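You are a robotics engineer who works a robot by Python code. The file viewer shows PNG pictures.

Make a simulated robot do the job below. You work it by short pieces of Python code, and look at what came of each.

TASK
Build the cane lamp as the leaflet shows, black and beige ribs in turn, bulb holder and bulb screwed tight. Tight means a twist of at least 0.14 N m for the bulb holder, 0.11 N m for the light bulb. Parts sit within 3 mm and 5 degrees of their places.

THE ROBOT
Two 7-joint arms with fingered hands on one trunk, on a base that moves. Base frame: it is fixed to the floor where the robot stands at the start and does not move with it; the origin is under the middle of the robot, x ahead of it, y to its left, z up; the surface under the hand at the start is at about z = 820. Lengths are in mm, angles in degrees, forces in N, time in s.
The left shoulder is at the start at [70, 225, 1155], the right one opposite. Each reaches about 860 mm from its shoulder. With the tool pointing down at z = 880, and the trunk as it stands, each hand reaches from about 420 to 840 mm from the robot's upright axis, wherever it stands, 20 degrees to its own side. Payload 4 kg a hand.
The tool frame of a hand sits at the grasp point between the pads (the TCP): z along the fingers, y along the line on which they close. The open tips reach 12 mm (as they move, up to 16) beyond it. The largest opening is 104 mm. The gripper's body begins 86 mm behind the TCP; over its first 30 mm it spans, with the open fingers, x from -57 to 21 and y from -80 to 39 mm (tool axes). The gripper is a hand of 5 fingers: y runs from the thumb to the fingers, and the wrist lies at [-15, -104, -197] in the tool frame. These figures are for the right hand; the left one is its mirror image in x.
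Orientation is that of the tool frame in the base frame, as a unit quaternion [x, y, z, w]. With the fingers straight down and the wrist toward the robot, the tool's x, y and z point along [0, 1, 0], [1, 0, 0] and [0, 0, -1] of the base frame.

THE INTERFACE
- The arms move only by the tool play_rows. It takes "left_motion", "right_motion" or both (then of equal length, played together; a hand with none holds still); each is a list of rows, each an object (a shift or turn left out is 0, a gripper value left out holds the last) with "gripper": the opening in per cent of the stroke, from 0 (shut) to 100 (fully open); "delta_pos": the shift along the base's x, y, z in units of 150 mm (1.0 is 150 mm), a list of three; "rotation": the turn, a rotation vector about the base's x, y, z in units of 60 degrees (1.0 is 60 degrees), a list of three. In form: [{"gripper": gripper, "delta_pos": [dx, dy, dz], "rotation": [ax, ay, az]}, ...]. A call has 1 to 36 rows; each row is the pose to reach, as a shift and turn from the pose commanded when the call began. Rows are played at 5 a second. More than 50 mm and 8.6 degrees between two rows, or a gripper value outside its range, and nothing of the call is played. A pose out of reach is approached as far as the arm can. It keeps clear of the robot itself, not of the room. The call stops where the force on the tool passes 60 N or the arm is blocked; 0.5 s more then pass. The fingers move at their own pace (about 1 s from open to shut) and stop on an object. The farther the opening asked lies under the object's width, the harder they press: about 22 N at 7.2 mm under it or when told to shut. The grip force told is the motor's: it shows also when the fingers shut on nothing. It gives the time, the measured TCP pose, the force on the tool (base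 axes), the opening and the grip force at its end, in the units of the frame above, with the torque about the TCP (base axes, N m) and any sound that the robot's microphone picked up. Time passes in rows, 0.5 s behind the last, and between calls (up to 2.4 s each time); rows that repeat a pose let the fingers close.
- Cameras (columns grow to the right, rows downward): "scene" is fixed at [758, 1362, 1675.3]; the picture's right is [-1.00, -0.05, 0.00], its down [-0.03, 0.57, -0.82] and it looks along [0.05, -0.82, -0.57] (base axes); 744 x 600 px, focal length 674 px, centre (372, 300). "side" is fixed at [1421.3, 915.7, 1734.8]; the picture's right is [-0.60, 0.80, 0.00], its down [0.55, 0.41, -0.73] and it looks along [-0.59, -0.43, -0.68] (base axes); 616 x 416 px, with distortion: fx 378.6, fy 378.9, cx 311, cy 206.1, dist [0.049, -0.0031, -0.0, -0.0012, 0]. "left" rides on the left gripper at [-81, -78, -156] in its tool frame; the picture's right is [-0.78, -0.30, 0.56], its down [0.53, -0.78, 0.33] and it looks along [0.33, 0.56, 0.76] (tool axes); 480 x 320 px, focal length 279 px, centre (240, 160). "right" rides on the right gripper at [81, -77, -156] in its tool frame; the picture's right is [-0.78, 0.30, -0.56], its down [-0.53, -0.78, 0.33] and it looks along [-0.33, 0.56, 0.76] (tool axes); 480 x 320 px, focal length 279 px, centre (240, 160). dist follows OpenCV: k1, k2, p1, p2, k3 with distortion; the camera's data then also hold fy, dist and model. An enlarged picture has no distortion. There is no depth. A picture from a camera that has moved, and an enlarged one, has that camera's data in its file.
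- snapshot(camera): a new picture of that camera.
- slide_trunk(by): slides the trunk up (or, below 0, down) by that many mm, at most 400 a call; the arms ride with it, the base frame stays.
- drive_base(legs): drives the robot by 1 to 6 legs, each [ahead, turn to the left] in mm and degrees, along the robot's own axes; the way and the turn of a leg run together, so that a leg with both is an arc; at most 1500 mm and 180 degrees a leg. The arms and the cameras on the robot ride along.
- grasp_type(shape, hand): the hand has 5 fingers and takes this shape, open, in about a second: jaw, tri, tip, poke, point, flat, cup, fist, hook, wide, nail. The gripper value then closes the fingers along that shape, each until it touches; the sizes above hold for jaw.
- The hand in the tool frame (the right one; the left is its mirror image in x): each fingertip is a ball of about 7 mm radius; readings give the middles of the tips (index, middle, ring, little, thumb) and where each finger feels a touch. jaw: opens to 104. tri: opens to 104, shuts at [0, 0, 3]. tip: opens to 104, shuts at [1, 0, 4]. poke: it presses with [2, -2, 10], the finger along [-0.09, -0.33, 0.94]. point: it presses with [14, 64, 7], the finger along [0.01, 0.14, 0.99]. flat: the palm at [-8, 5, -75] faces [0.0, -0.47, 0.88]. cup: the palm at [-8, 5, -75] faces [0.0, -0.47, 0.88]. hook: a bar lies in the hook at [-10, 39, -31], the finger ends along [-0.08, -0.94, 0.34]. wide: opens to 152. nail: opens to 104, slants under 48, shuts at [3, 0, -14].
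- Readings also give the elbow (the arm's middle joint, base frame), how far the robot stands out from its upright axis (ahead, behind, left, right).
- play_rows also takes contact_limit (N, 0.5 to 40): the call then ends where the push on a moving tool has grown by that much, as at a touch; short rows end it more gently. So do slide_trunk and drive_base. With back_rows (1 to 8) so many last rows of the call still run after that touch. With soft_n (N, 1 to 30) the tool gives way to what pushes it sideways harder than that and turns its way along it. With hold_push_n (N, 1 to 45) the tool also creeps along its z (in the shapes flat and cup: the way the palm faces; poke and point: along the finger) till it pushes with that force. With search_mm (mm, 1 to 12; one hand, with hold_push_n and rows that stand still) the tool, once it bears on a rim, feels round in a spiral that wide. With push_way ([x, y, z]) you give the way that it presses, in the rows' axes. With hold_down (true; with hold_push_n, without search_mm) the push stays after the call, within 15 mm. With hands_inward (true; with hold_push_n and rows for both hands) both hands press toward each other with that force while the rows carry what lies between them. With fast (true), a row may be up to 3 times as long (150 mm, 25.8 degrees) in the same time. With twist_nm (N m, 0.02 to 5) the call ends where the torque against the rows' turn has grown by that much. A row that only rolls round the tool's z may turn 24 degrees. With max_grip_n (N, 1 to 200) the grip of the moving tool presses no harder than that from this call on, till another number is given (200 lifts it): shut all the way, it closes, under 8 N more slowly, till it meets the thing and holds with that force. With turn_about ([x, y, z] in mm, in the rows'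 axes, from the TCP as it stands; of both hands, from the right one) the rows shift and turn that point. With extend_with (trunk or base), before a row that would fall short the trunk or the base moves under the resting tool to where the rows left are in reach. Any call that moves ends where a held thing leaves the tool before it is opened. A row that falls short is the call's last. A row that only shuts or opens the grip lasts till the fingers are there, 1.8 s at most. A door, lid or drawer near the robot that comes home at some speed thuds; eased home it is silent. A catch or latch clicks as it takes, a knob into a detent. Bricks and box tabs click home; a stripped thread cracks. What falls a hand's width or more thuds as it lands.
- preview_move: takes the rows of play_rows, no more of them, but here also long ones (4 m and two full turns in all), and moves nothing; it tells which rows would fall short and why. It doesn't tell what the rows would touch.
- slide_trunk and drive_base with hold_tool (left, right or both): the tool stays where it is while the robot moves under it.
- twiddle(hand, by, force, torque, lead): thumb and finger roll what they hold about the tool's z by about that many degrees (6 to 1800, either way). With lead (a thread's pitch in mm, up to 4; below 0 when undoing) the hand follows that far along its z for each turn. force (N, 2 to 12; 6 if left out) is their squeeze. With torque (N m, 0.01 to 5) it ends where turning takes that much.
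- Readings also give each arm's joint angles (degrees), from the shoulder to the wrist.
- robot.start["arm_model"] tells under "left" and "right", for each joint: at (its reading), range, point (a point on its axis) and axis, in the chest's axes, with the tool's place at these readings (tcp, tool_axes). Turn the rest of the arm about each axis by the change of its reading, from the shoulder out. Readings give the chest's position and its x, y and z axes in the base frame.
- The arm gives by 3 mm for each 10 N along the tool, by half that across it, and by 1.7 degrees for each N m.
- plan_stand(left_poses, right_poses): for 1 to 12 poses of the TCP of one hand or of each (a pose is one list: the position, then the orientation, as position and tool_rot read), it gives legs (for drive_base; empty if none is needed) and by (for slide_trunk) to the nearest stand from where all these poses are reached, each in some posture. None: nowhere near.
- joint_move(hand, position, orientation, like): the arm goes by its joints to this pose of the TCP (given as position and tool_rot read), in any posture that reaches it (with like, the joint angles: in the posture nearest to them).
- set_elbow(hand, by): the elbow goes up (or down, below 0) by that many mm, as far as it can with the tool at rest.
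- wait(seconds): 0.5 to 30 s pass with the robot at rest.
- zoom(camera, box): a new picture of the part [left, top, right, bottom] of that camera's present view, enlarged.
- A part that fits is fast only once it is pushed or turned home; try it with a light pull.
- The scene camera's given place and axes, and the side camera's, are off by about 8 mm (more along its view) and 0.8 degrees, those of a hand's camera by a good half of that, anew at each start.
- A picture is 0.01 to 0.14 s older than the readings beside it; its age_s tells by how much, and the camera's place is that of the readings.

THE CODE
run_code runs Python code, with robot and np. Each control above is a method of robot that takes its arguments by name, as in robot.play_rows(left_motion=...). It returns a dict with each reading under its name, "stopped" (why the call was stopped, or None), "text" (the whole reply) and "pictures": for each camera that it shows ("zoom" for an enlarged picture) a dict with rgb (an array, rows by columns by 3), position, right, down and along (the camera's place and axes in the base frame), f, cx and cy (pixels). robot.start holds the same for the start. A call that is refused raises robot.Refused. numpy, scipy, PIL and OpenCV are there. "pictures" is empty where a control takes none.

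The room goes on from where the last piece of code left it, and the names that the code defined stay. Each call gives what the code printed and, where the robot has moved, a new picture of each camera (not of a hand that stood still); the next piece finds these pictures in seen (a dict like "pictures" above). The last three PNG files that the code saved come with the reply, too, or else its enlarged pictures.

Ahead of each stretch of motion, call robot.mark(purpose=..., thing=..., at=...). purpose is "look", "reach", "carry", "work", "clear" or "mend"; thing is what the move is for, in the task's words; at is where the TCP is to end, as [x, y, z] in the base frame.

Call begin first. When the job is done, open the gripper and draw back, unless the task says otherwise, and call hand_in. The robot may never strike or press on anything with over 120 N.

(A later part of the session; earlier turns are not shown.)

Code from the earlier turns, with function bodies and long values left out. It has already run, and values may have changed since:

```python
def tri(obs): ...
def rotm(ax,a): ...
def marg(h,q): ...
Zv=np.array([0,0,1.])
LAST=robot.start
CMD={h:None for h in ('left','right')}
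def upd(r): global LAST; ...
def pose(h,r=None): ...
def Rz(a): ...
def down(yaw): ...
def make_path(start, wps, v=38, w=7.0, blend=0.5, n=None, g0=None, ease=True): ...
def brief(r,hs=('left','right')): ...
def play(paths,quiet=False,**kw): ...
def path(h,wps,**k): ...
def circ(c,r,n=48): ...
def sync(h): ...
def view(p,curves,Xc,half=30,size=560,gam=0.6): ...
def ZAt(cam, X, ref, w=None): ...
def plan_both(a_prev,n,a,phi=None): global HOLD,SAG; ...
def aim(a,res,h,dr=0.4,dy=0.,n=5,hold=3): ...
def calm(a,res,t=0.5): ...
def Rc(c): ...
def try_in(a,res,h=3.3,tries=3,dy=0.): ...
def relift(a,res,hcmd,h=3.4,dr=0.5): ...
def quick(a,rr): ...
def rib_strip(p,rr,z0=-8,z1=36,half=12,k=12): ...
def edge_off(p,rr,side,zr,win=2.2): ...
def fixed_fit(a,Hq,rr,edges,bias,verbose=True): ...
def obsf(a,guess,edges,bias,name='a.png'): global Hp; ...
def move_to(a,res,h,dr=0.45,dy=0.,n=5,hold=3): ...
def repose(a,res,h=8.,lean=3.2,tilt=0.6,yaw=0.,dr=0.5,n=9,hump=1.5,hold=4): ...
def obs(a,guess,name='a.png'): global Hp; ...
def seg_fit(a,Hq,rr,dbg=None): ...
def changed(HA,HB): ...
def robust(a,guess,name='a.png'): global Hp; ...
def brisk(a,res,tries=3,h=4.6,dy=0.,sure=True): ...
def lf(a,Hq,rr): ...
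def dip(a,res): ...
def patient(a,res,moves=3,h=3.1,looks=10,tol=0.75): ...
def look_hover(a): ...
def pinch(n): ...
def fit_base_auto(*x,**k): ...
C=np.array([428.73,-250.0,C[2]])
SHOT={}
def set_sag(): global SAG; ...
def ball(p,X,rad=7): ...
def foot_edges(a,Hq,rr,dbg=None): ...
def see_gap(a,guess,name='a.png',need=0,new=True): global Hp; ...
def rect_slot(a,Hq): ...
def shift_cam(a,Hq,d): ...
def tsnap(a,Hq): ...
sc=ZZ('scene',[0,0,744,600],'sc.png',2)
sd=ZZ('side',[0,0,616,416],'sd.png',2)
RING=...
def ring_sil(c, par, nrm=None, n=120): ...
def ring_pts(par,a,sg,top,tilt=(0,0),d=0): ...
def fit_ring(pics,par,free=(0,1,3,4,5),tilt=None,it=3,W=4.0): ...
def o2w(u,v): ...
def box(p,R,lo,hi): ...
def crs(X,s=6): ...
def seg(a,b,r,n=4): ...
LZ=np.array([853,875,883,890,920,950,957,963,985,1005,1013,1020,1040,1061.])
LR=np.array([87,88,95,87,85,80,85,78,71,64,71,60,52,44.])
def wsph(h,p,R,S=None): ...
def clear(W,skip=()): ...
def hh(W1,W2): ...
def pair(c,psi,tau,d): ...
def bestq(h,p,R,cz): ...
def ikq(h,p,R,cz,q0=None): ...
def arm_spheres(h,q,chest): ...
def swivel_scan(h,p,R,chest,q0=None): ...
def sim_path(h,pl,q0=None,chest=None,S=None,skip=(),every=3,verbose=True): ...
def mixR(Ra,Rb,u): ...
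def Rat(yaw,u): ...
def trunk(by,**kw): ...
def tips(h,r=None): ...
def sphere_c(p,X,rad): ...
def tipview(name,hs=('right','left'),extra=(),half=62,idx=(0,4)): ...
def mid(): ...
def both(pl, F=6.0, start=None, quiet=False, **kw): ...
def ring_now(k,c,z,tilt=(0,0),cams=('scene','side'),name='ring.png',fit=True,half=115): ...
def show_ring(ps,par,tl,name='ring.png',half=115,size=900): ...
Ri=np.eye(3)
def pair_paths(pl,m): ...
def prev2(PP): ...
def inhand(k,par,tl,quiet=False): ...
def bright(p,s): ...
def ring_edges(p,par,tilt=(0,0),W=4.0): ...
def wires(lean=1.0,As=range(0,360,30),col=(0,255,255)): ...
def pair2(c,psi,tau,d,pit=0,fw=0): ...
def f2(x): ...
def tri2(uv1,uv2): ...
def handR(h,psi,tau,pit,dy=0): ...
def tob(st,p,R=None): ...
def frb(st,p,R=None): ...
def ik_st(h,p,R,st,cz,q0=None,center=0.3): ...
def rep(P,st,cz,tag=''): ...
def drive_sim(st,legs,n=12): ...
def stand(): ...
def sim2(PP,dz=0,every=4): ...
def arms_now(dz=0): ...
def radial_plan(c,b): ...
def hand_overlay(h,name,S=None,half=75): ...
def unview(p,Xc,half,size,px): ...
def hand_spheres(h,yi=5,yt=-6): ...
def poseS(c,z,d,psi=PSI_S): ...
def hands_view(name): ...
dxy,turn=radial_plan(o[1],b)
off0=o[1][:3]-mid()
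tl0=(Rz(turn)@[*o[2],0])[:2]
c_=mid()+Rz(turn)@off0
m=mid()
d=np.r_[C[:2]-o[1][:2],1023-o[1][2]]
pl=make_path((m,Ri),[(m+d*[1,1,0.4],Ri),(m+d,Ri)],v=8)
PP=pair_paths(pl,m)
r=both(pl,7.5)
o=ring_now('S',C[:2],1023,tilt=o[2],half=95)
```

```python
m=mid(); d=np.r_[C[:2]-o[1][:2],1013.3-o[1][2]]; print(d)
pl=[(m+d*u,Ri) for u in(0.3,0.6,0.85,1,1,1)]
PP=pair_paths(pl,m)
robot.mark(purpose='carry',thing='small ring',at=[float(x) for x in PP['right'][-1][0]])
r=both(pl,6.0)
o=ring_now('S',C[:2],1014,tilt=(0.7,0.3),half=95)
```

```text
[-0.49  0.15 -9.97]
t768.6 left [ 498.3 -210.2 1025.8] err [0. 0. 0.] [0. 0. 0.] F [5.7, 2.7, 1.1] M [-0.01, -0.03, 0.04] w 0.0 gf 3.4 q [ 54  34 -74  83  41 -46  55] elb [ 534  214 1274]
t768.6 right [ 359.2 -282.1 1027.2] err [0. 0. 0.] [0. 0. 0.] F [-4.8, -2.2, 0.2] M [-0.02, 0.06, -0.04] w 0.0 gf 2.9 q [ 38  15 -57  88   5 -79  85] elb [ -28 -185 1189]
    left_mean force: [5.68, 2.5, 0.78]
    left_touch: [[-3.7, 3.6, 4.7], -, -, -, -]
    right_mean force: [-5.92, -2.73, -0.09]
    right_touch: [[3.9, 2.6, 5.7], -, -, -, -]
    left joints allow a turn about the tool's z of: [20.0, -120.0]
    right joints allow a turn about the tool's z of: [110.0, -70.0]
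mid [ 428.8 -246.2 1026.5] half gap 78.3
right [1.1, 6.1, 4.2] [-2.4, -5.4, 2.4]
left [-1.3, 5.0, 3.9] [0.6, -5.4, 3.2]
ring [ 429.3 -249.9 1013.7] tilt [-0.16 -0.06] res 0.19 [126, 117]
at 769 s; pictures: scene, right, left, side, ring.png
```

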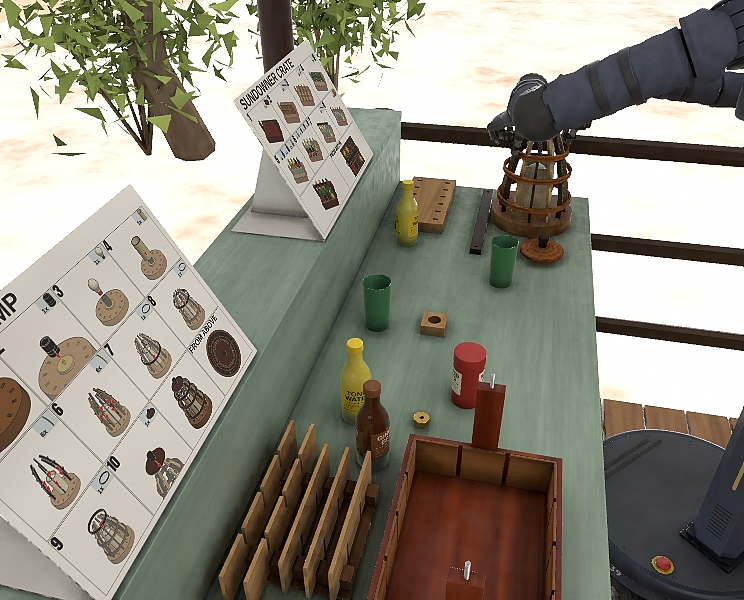

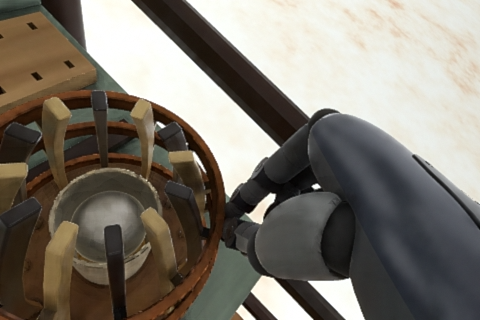

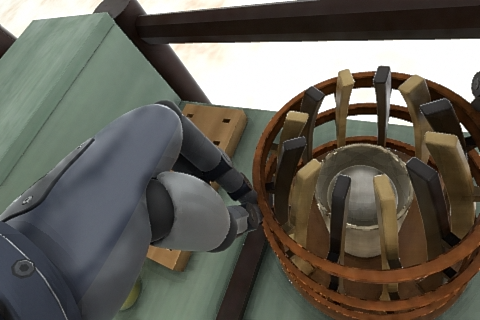

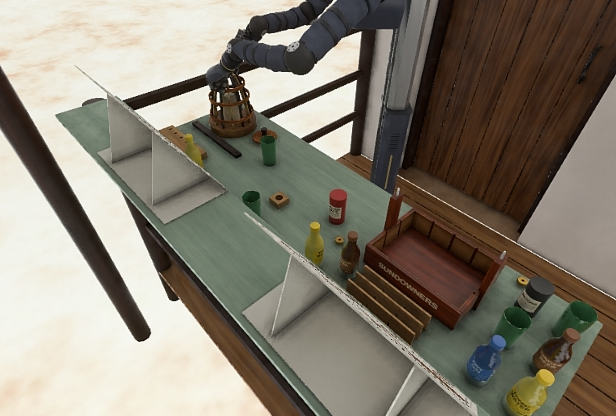

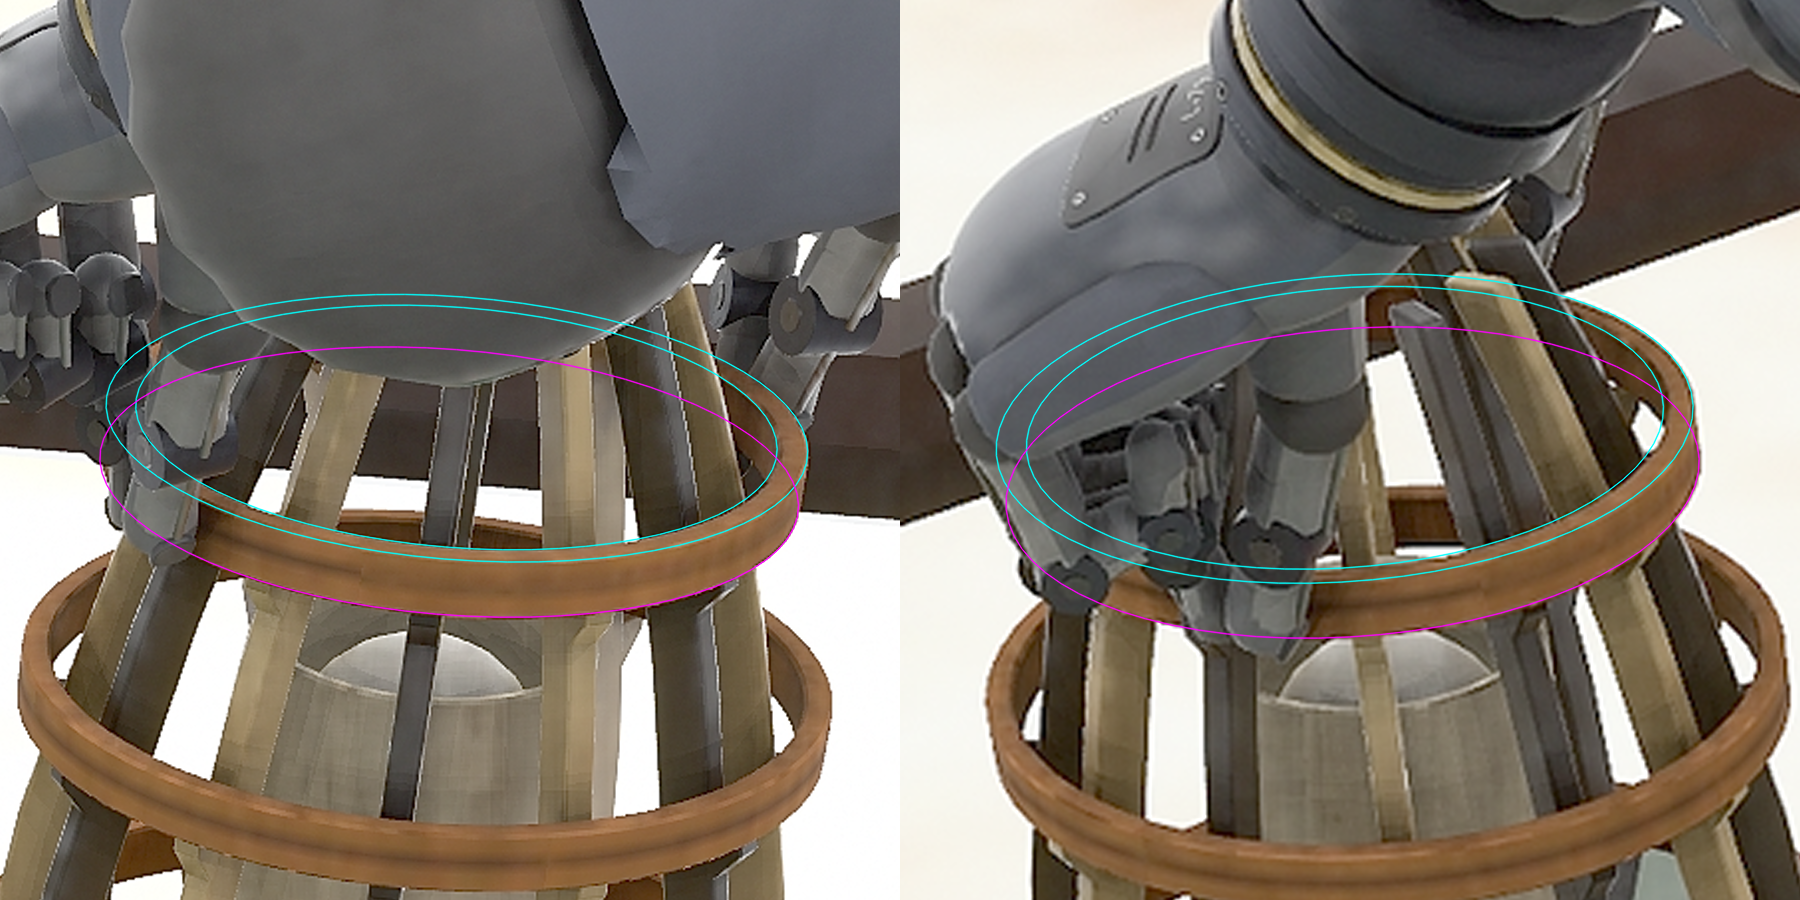

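```python
K=np.array([428,-67,850.])
pc=[ZAt('scene',K,sc,125),ZAt('side',K,sd,104)]
ims=[view(p,[(circ([428,-67,873],13.5),(0,255,255)),(circ([428,-67,840],51.5),(255,0,255))],K,half=70,size=900) for p in pc]
from PIL import Image
Image.fromarray(np.hstack(ims)).save('cap.png')
a=robot.zoom(camera='scene',box=[130,330,260,435])['pictures']['zoom']['rgb']
b=robot.zoom(camera='scene',box=[105,420,230,520])['pictures']['zoom']['rgb']
h=min(a.shape[0],b.shape[0])
Image.fromarray(np.hstack([a[:h],b[:h]])).resize((2*(a.shape[1]+b.shape[1])*3//5,2*h*3//5),Image.LANCZOS).save('leaf.png')
print(type(SHOT['cap120']), list(SHOT.keys())[:60])
```

```text
<class 'dict'> ['cap120', 'big120']
at 769 s; pictures: cap.png, leaf.png
```

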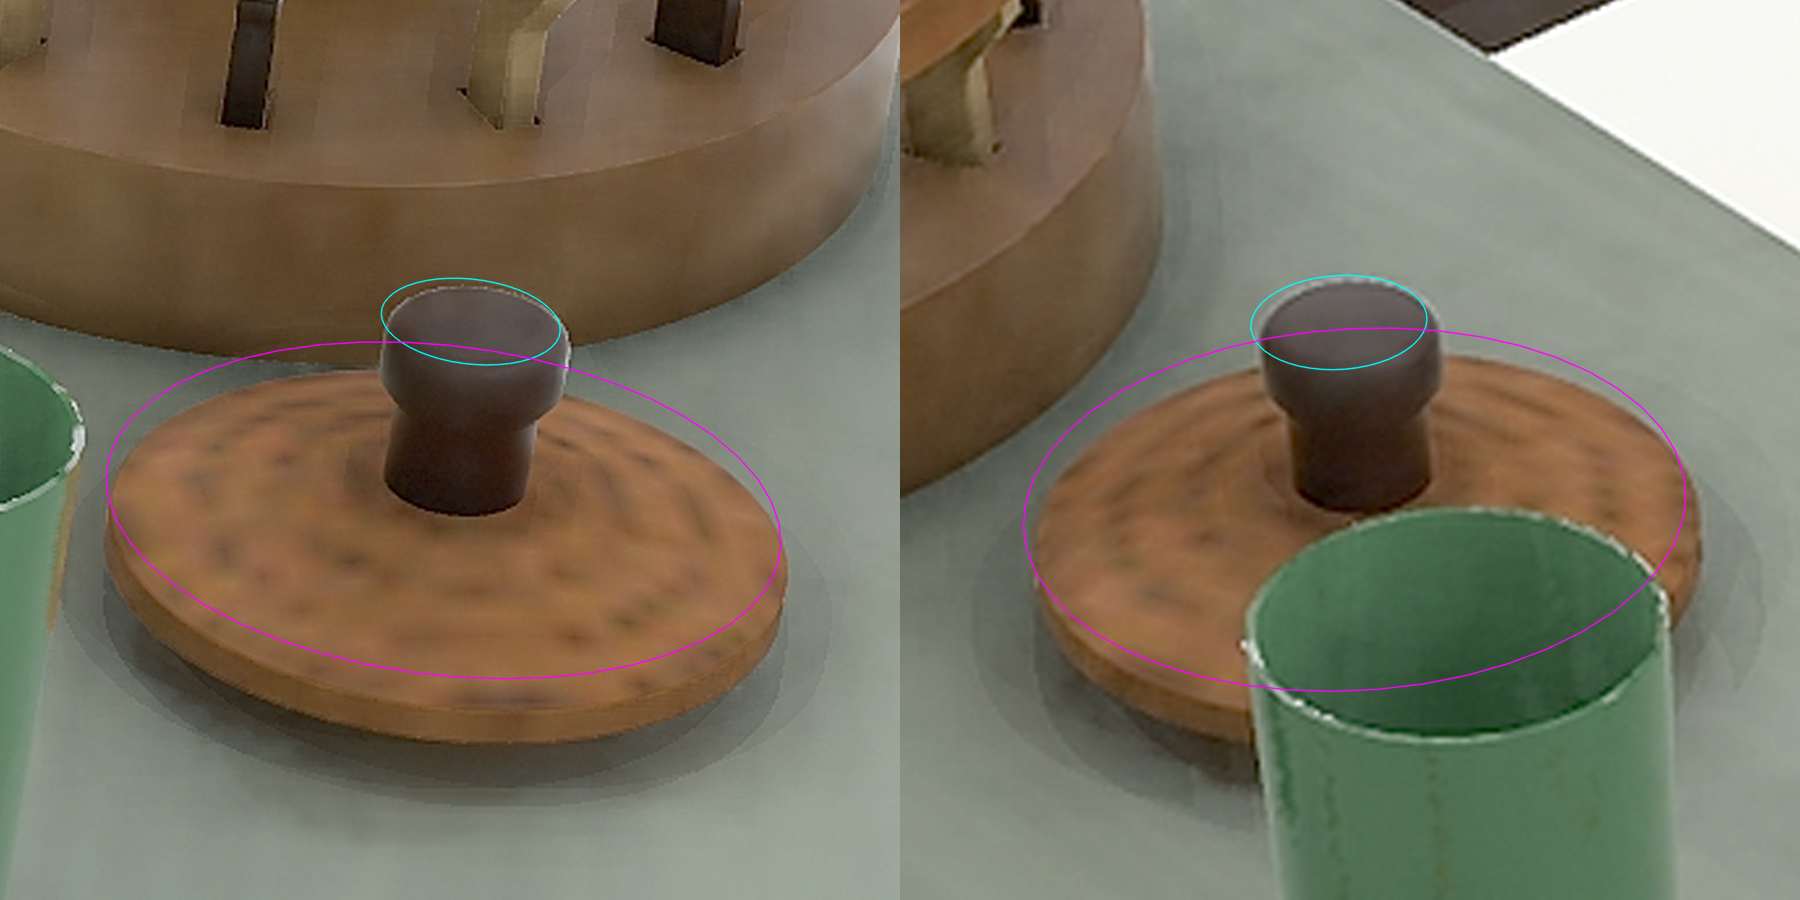

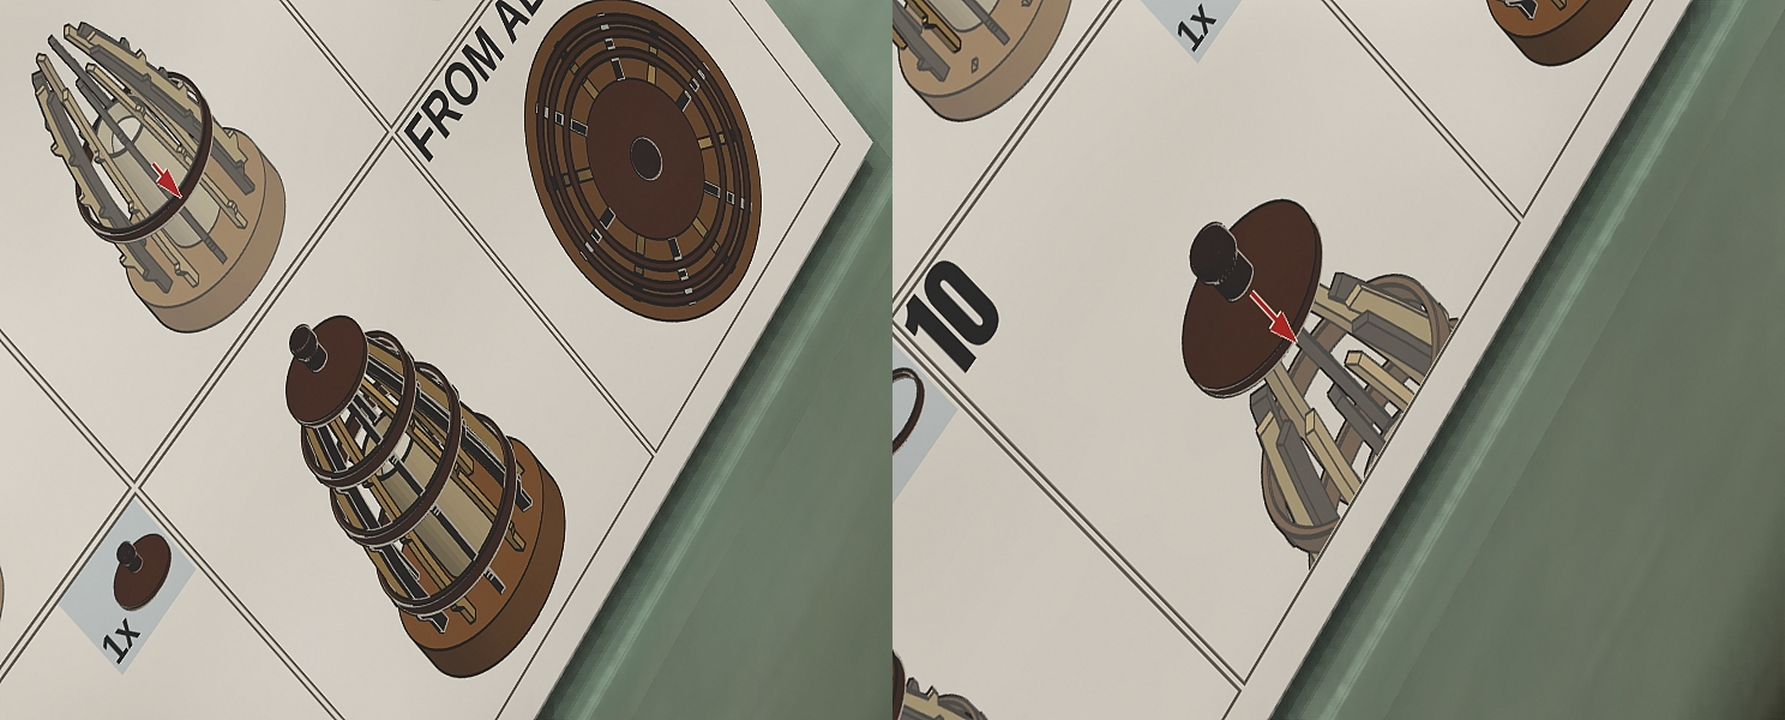

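```python
X,e=tri([unview(pc[0],K,70,900,(474.5,325)),unview(pc[1],K,70,900,(1350-900,323))]); print(X,e)
def capc(c,zt,R=None):
    P=[(0,12.8),(-2,14.2),(-13.5,14.2),(-15.5,11.2),(-31,11.2),(-37.5,51.5),(-43.5,51.5)]
    return [(circ([c[0],c[1],zt+dz],r),(0,255,255) if i%2==0 else (255,0,255)) for i,(dz,r) in enumerate(P)]
ims=[view(p,capc(X,X[2]),K,half=70,size=900) for p in pc]
Image.fromarray(np.hstack(ims)).save('cap.png')
```

```text
[427.75 -64.81 873.5 ] [array([-0.,  0.]), array([-0., -0.])]
at 769 s; pictures: cap.png
```

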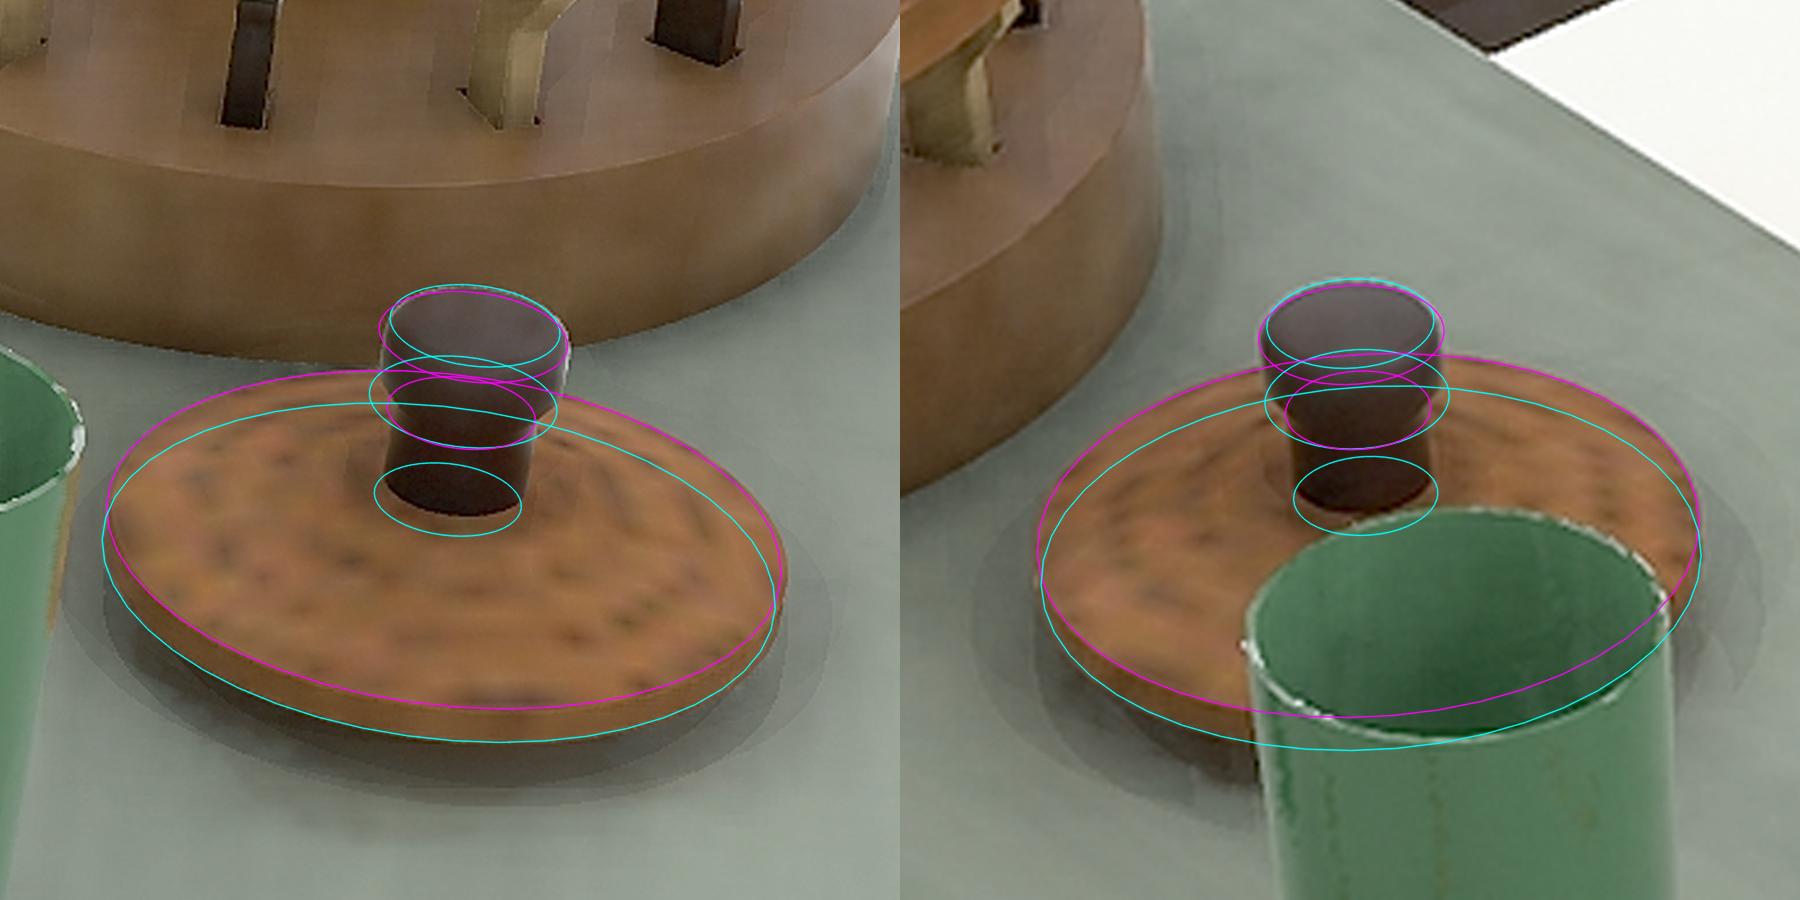

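```python
u=pose('left')[0]-pose('right')[0]; u[2]=0; u/=np.linalg.norm(u)
PP={h:[(CMD[h][0]+s*u*a+Zv*b,CMD[h][1],None) for a,b in((3,0),(7,0),(13,1),(20,5),(27,12),(31,18),(32,20))] for h,s in(('left',1),('right',-1))}
print(prev2(PP)); sim2(PP)
robot.mark(purpose='clear',thing='small ring',at=[float(x) for x in PP['right'][-1][0]])
r=play(PP)
o=ring_now('S',C[:2],1014,tilt=(0,0),half=95)
```

```text
every row is in reach
left arm 160.6 lamp  hand   5.3 lamp  margin 58 err 0 [ 53  38 -69  85  45 -47  49] | after trunk: arm 191.0 lamp  hand  53.1 lamp 
right arm 153.4 lamp  hand   3.8 lamp  margin 34 err 0 [ 38  20 -55  94   8 -81  83] | after trunk: arm 182.0 lamp  hand  50.6 lamp 
hh 7.8
t770.4 left [ 521.6 -196.3 1045.1] err [-5.13 -0.79 -0.7 ] [-0.16  0.41 -0.37] F [0.5, 0.1, -0.1] M [0.0, 0.01, 0.01] w 0.0 gf 2.4 q [ 55  38 -73  85  46 -46  51] elb [ 541  231 1287]
t770.4 right [ 332.4 -293.5 1045.8] err [ 1.63  3.29 -1.4 ] [-0.02 -0.12  0.23] F [0.9, -1.4, -0.4] M [0.0, 0.0, -0.01] w 0.0 gf 2.8 q [ 37  20 -55  94   7 -81  83] elb [ -56 -196 1189]
    left joints allow a turn about the tool's z of: [20.0, -120.0]
    right joints allow a turn about the tool's z of: [70.0, -70.0]
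ring [ 428.8 -249.6 1013.6] tilt [-0.14 -0.03] res 0.2 [195, 135]
at 770 s; pictures: scene, right, left, side, ring.png
```

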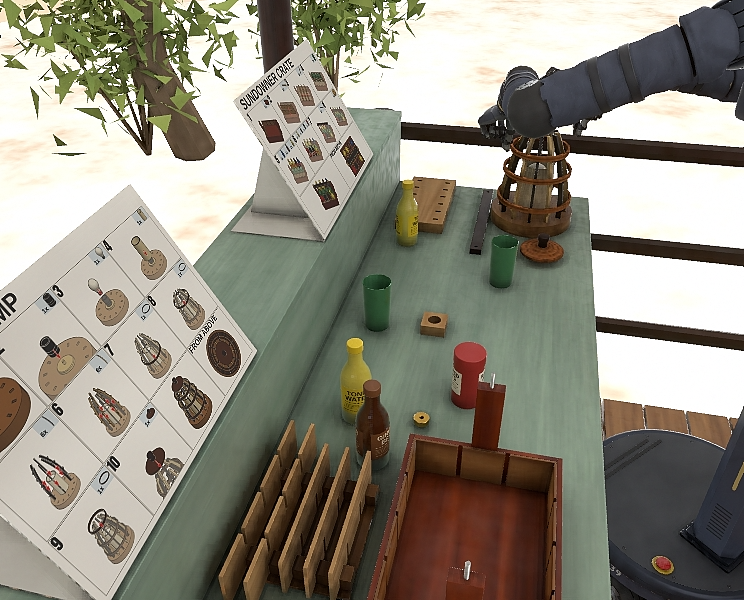

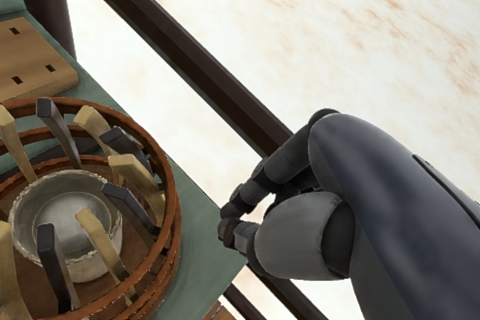

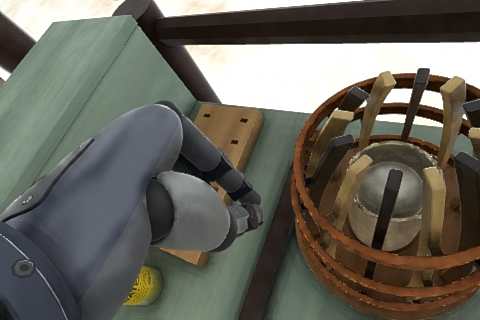

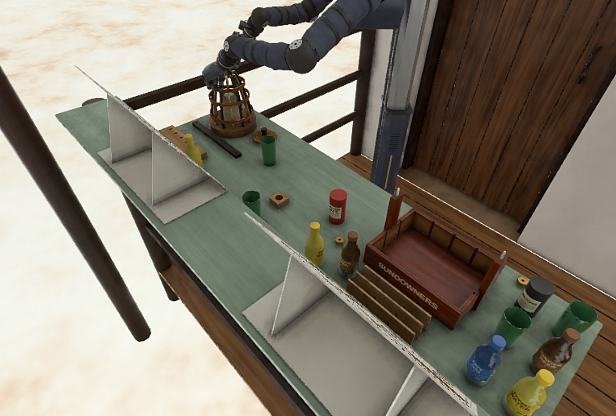

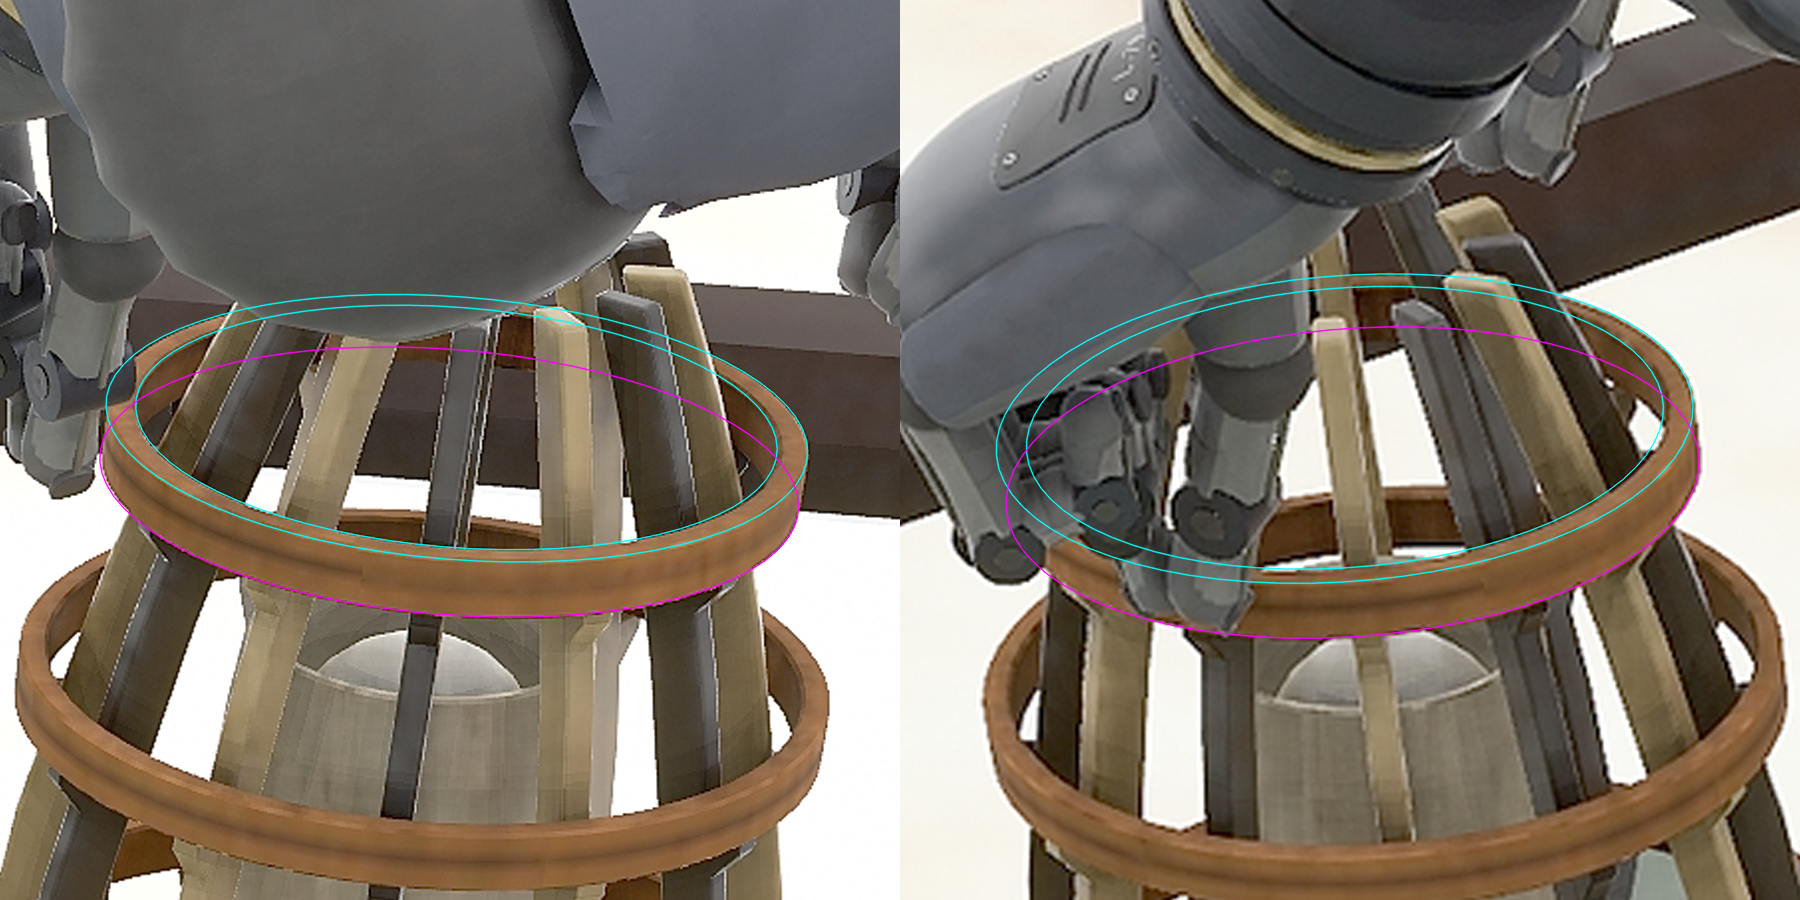

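```python
sync('left'); sync('right')
print(LZ,LR)
LZ0,LR0=list(LZ),list(LR)
zz=np.arange(853,1062,1.0); rr=np.interp(zz,LZ0,LR0)
for z0,ro in((884,95),(958,86),(1013,73)): rr[(zz>=z0-1)&(zz<=z0+14)]=np.maximum(ro,rr[(zz>=z0-1)&(zz<=z0+14)])
LZ,LR=zz,rr
KN=np.array([427.0,-65.7,872.8])
def open_spheres(h,g):
    S=hand_spheres(h); w=g*1.04/2
    E=[]
    for a,b,c_ in(((6,30+0.55*w,-38),(3,15+0.85*w,-12),(1,7+w,3)),((3,-42-0.4*w,-48),(2,-22-0.8*w,-17),(0,-7-w,2))):
        E+=seg(a,b,10)+seg(b,c_,8.5)
    E=np.array(E,float)
    if h=='left': E[:,0]*=-1
    return np.vstack([S,E])
best=[]
for psi in(-30,-40,-50,-60):
    R=down(psi); out=[]
    for p in([*KN[:2],858],[*KN[:2],1110],[*C[:2],1120],[*C[:2],1089]):
        q,e,W=ik_st('left',np.array(p),R,stand(),LAST['chest position'][2],None,0.02)
        out.append((round(marg('left',q)),round(e),clear(W),clear(wsph('left',np.array(p),R,open_spheres('left',50)),skip=('cap','knob'))))
    print(psi,out)
print(LAST['chest position'],stand())
```

```text
[ 853.  875.  883.  890.  920.  950.  957.  963.  985. 1005. 1013. 1020. 1040. 1061.] [87. 88. 95. 87. 85. 80. 85. 78. 71. 64. 71. 60. 52. 44.]
-30 [(44, 0, (np.float64(150.5), 'lamp'), (np.float64(55.5), 'lamp')), (11, 0, (np.float64(287.8), 'lamp'), (np.float64(116.5), 'lamp')), (21, 0, (np.float64(221.5), 'lamp'), (np.float64(47.5), 'lamp')), (24, 0, (np.float64(191.5), 'lamp'), (np.float64(16.5), 'lamp'))]
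-40 [(51, 0, (np.float64(157.7), 'cup1'), (np.float64(48.9), 'lamp')), (18, 0, (np.float64(294.0), 'lamp'), (np.float64(112.6), 'lamp')), (28, 0, (np.float64(221.5), 'lamp'), (np.float64(47.5), 'lamp')), (31, 0, (np.float64(191.5), 'lamp'), (np.float64(16.5), 'lamp'))]
-50 [(54, 0, (np.float64(148.0), 'cup1'), (np.float64(43.2), 'lamp')), (17, 0, (np.float64(299.0), 'lamp'), (np.float64(109.3), 'lamp')), (35, 0, (np.float64(221.5), 'lamp'), (np.float64(47.5), 'lamp')), (38, 0, (np.float64(191.5), 'lamp'), (np.float64(16.5), 'lamp'))]
-60 [(54, 0, (np.float64(135.3), 'cup1'), (np.float64(38.8), 'lamp')), (17, 0, (np.float64(302.7), 'lamp'), (np.float64(106.7), 'lamp')), (42, 0, (np.float64(221.5), 'lamp'), (np.float64(47.5), 'lamp')), (45, 0, (np.float64(191.5), 'lamp'), (np.float64(16.5), 'lamp'))]
[33.9, 215.1, 1436.4] (np.float64(33.9), np.float64(215.1), np.float64(-52.835598750976075))
at 770 s; pictures: none, as the robot has not moved
```

```python
Rk=down(-50)
pL=path('left',[((505,-115,1035),Rk,20),((*KN[:2],945),Rk,46),((*KN[:2],892),Rk,46)],v=34)
pR=path('right',[((270,-325,1056),None,15),((190,-370,1056),None,60)],n=len(pL))
PP={'left':pL,'right':pR}; print(len(pL),prev2(PP)); sim2(PP)
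for h in PP: print(h,[clear(wsph(h,p,R,open_spheres(h,g+5)))[0].item() for p,R,g in PP[h]])
print(hh(wsph('right',*pR[-1][:2]),wsph('left',np.r_[C[:2],1089],Rk)))
```

```text
10 every row is in reach
left arm 172.1 cup1  hand   5.0 knob  margin 38 err 0 [ 28  36 -74  97   0 -61  79] | after trunk: arm 172.1 cup1  hand  21.0 knob 
right arm 182.9 lamp  hand  29.7 lamp  margin 34 err 0 [ 30  45 -47 106  20 -71  79] | after trunk: arm 288.7 lamp  hand 187.0 lamp 
hh 60.8
left [29.9, 38.3, 52.4, 57.8, 55.2, 53.0, 52.0, 42.4, 20.8, 14.9]
right [29.8, 40.4, 58.2, 81.0, 103.6, 125.9, 148.1, 165.6, 176.2, 179.7]
60.6
at 770 s; pictures: scene, side
```

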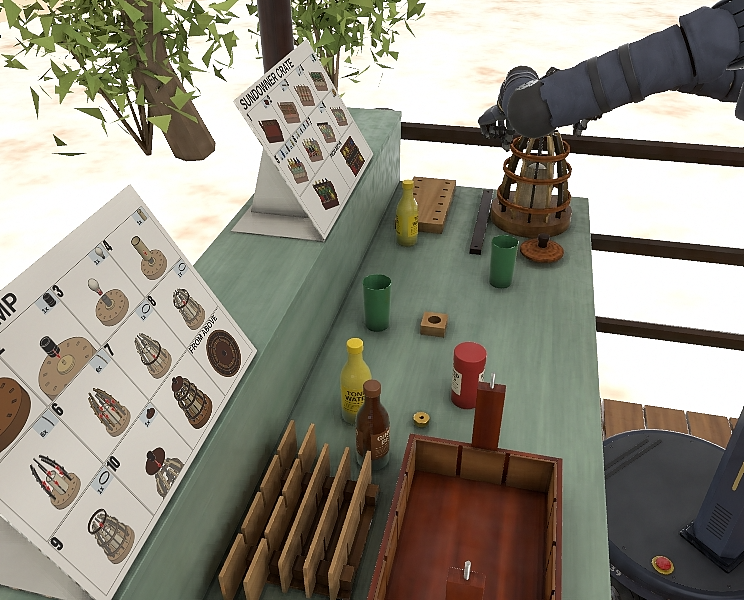

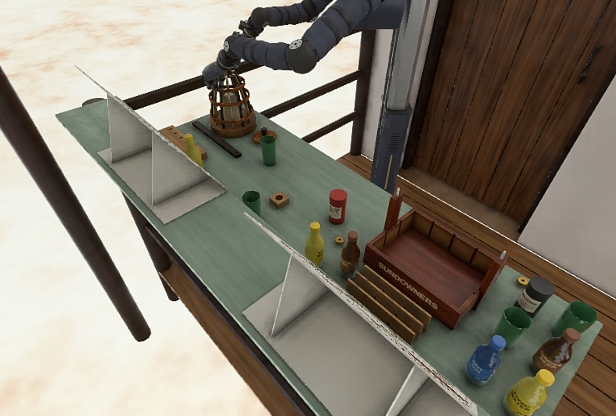

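```python
pL=path('left',[((505,-115,1035),Rk,20),((*KN[:2],945),Rk,46),((*KN[:2],859),Rk,46)],v=30)
pe=pL[-1]; pL=pL[:-1]+[(pe[0]+Zv*2,pe[1],pe[2]),pe]
print([round(float(p[2])) for p,R,g in pL])
pR=path('right',[((270,-325,1056),None,15),((190,-370,1056),None,100)],n=len(pL))
PP={'left':pL,'right':pR}; print(len(pL),prev2(PP))
for h in PP: print(h,[clear(wsph(h,p,R,open_spheres(h,g+5)),skip=('knob',))[0].item() for p,R,g in PP[h]])
robot.mark(purpose='reach',thing='cap',at=[float(x) for x in pL[-1][0]])
r=play(PP)
def capc(c,zt,tilt=(0,0)):
    P=[(0,12.8),(-2,14.3),(-9.5,14.3),(-27,11.2),(-37.3,51.8),(-43.3,51.8)]
    Rt=rotm([1,0,0],np.radians(tilt[0]))@rotm([0,1,0],np.radians(tilt[1])); o_=np.array([c[0],c[1],zt-40.])
    return [(o_+(circ([0,0,dz+40.],r))@Rt.T,(0,255,255) if i%2==0 else (255,0,255)) for i,(dz,r) in enumerate(P)]
tipview('tips.png',hs=('left',),extra=capc(KN,KN[2]),half=62)
```

```text
[1044, 1042, 1037, 1026, 1010, 989, 968, 945, 918, 889, 866, 861, 859]
13 every row is in reach
left [29.7, 37.1, 50.4, 56.8, 57.2, 54.8, 52.3, 49.9, 51.5, 37.2, 14.9, 9.5, 7.5]
right [28.4, 34.6, 45.1, 59.9, 77.5, 95.0, 111.7, 128.4, 145.3, 159.7, 170.1, 176.3, 178.4]
t773.5 left [427.7 -66.5 861.7] err [ 0.7 -0.8  2.7] [0.   0.   0.24] F [0.4, -0.8, -0.1] M [-0.01, -0.01, 0.0] w 46.1 gf 0.1 q [ 33  34 -84  90  -1 -57  88] elb [ 488  272 1199]
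t773.5 right [ 189.9 -369.3 1057.7] err [-0.1  0.7  1.7] [0.1  0.01 0.13] F [0.7, -0.3, 0.8] M [-0.01, 0.0, -0.03] w 96.8 gf 0.1 q [ 30  44 -46 106  20 -71  78] elb [-193 -217 1231]
    left joints allow a turn about the tool's z of: [350.0, -150.0]
    right joints allow a turn about the tool's z of: [110.0, -50.0]
left [[447.7, -89.5, 857.5], [407.0, -41.7, 858.9]]
at 775 s; pictures: scene, right, left, side, tips.png
```

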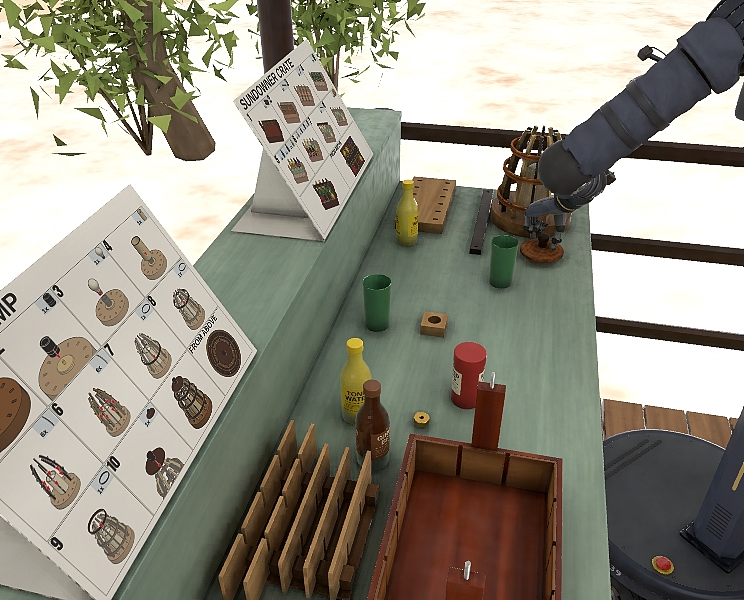

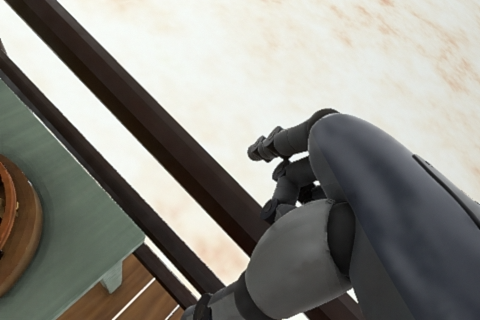

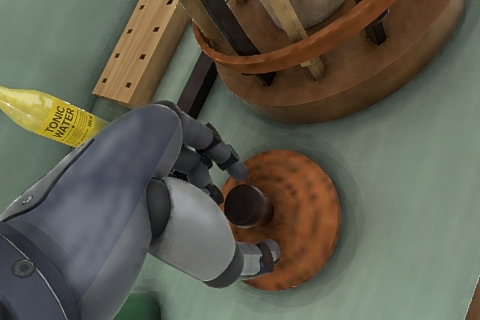

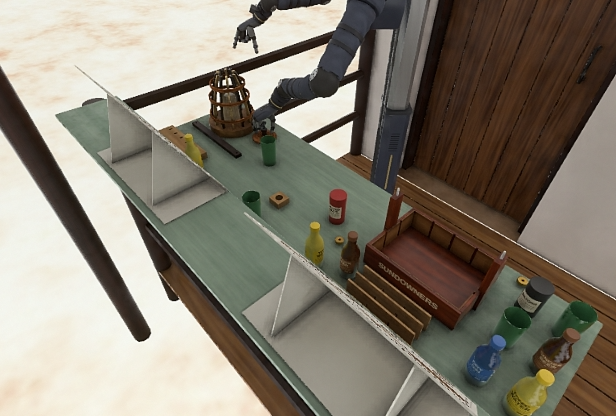

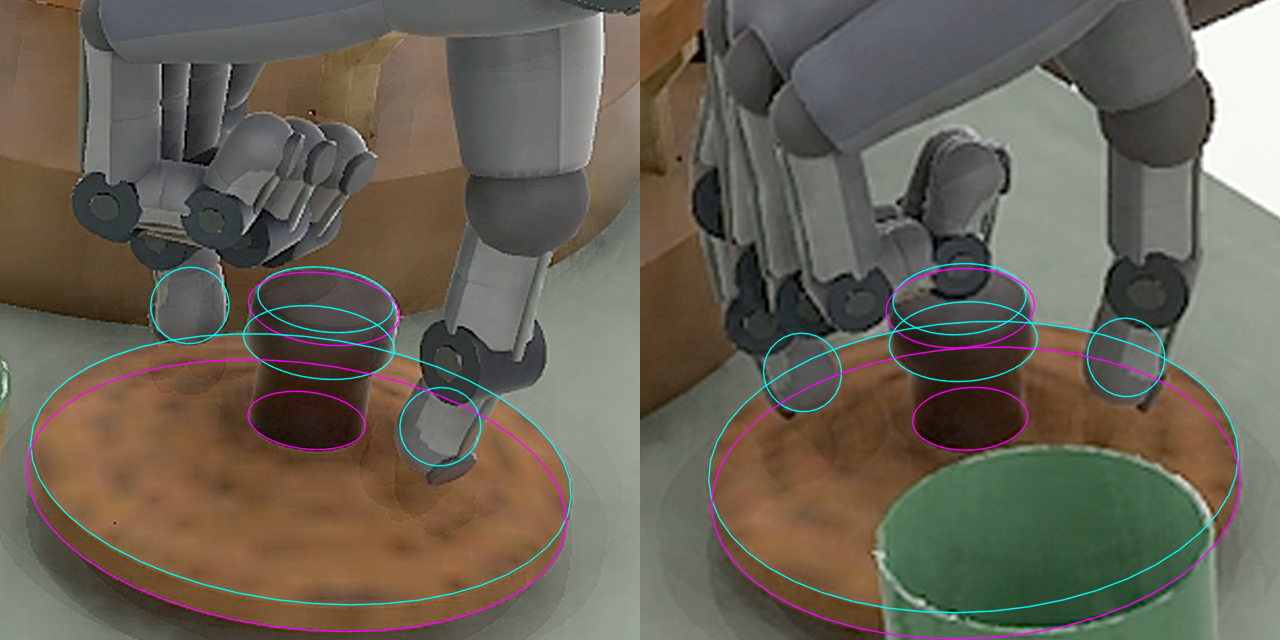

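```python
def campose(h,p=None):
    p=robot.snapshot(camera=h)['pictures'][h] if p is None else p
    s=1 if h=='right' else -1
    A=np.array([[-0.78,0.30*s,-0.56*s],[-0.53*s,-0.78,0.33],[-0.33*s,0.56,0.76]])
    R=pose(h)[1]; off=np.array([81,-77,-156.]) if h=='right' else np.array([-81,-78,-156.])
    return np.array(p['position'])-R@off
print(campose('left'),campose('left',seen['left']),pose('left')[0])
T=np.r_[C[:2],1055.]
pt=[ZAt('scene',T,sc,125),ZAt('side',T,sd,104)]
ims=[view(p,[(circ([*C[:2],1061],29),(0,255,255)),(circ([*C[:2],1061],44),(255,0,255))],T,half=60,size=900) for p in pt]
Image.fromarray(np.hstack(ims)).save('tops.png')
```

```text
[427.72 -67.72 859.  ] [427.82 -67.72 859.  ] [427.7 -66.5 861.7]
at 778 s; pictures: tops.png
```

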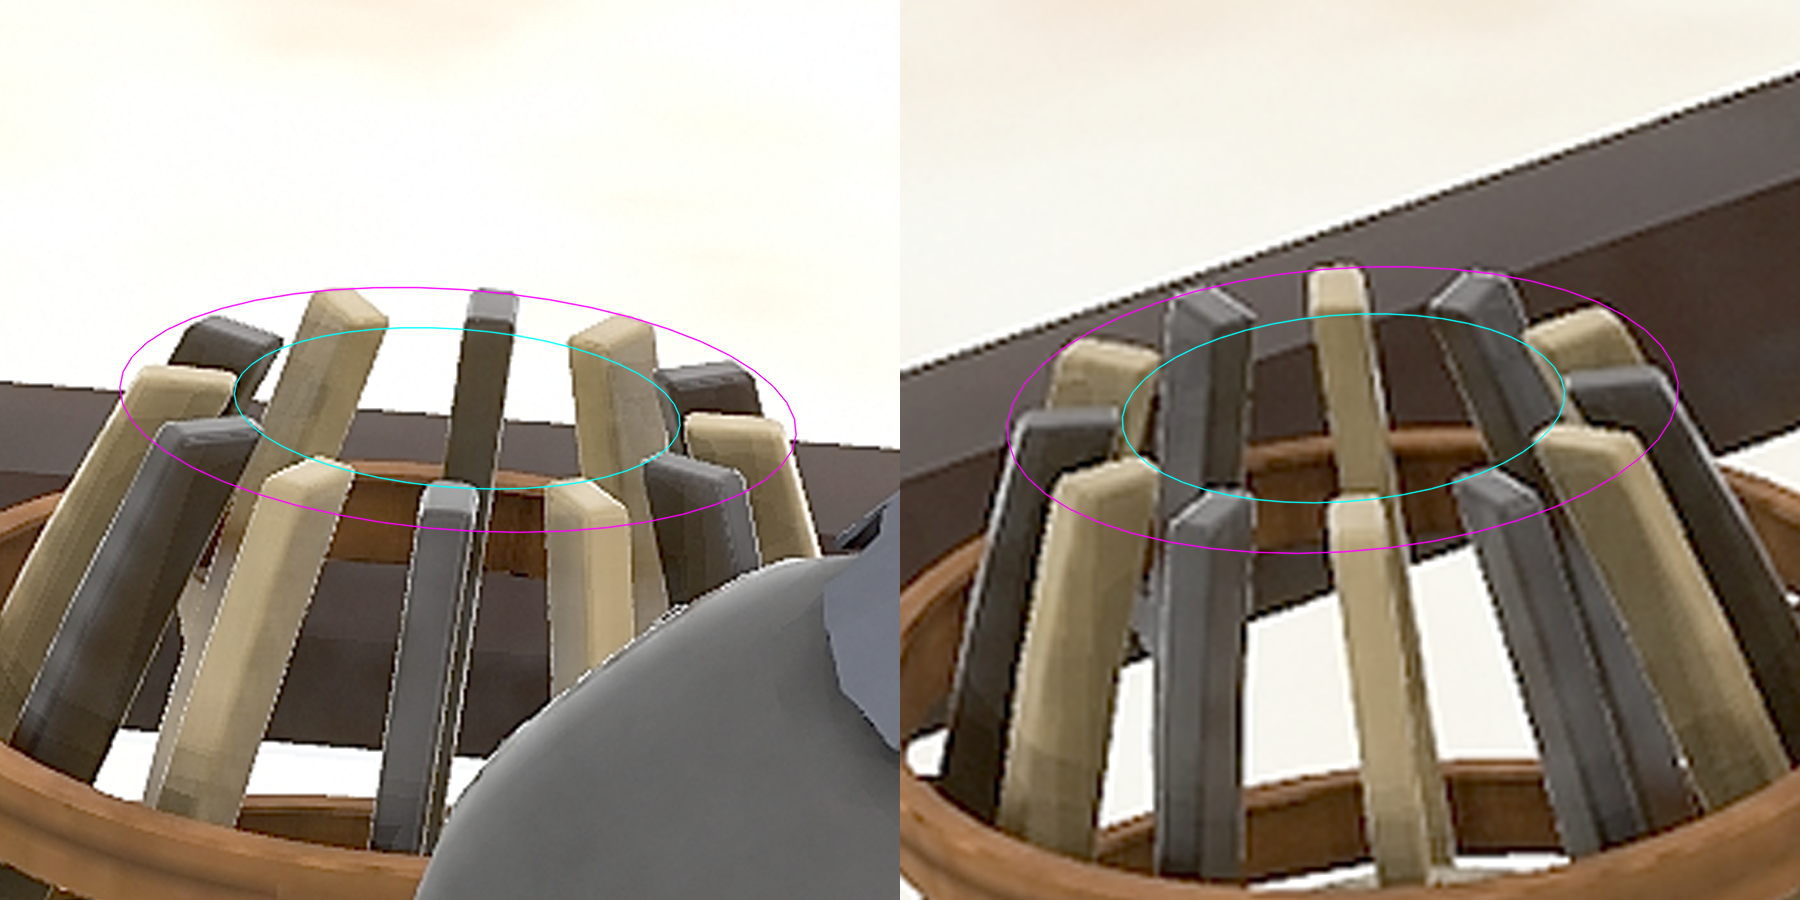

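```python
robot.mark(purpose='reach',thing='cap',at=[427.0,-65.7,858.5])
p0=CMD['left'][0]
r=play({'left':[(p0+[-0.3,0.3,-0.5],Rk,30),(p0+[-0.3,0.3,-0.5],Rk,0),(p0+[-0.3,0.3,-0.5],Rk,0)]},max_grip_n=7)
tipview('tips.png',hs=('left',),extra=capc(KN,KN[2]),half=62)
```

```text
t780.5 left [428.  -65.5 860.5] err [ 1.3 -0.1  2. ] [0.   0.   0.35] F [0.1, 0.0, 0.2] M [-0.04, -0.01, -0.01] w 18.6 gf 6.5 q [ 33  34 -84  90  -1 -57  88] elb [ 485  275 1197]
    left_mean force: [0.4, 0.0, -0.07]
    left_touch: [[-0.3, 10.4, 2.8], -, -, -, [1.0, -12.7, 0.5]]
    right_mean force: [0.15, -0.38, 0.06]
    left joints allow a turn about the tool's z of: [350.0, -150.0]
left [[437.9, -76.9, 856.6], [415.6, -51.6, 857.9]]
at 782 s; pictures: scene, left, side, tips.png
```

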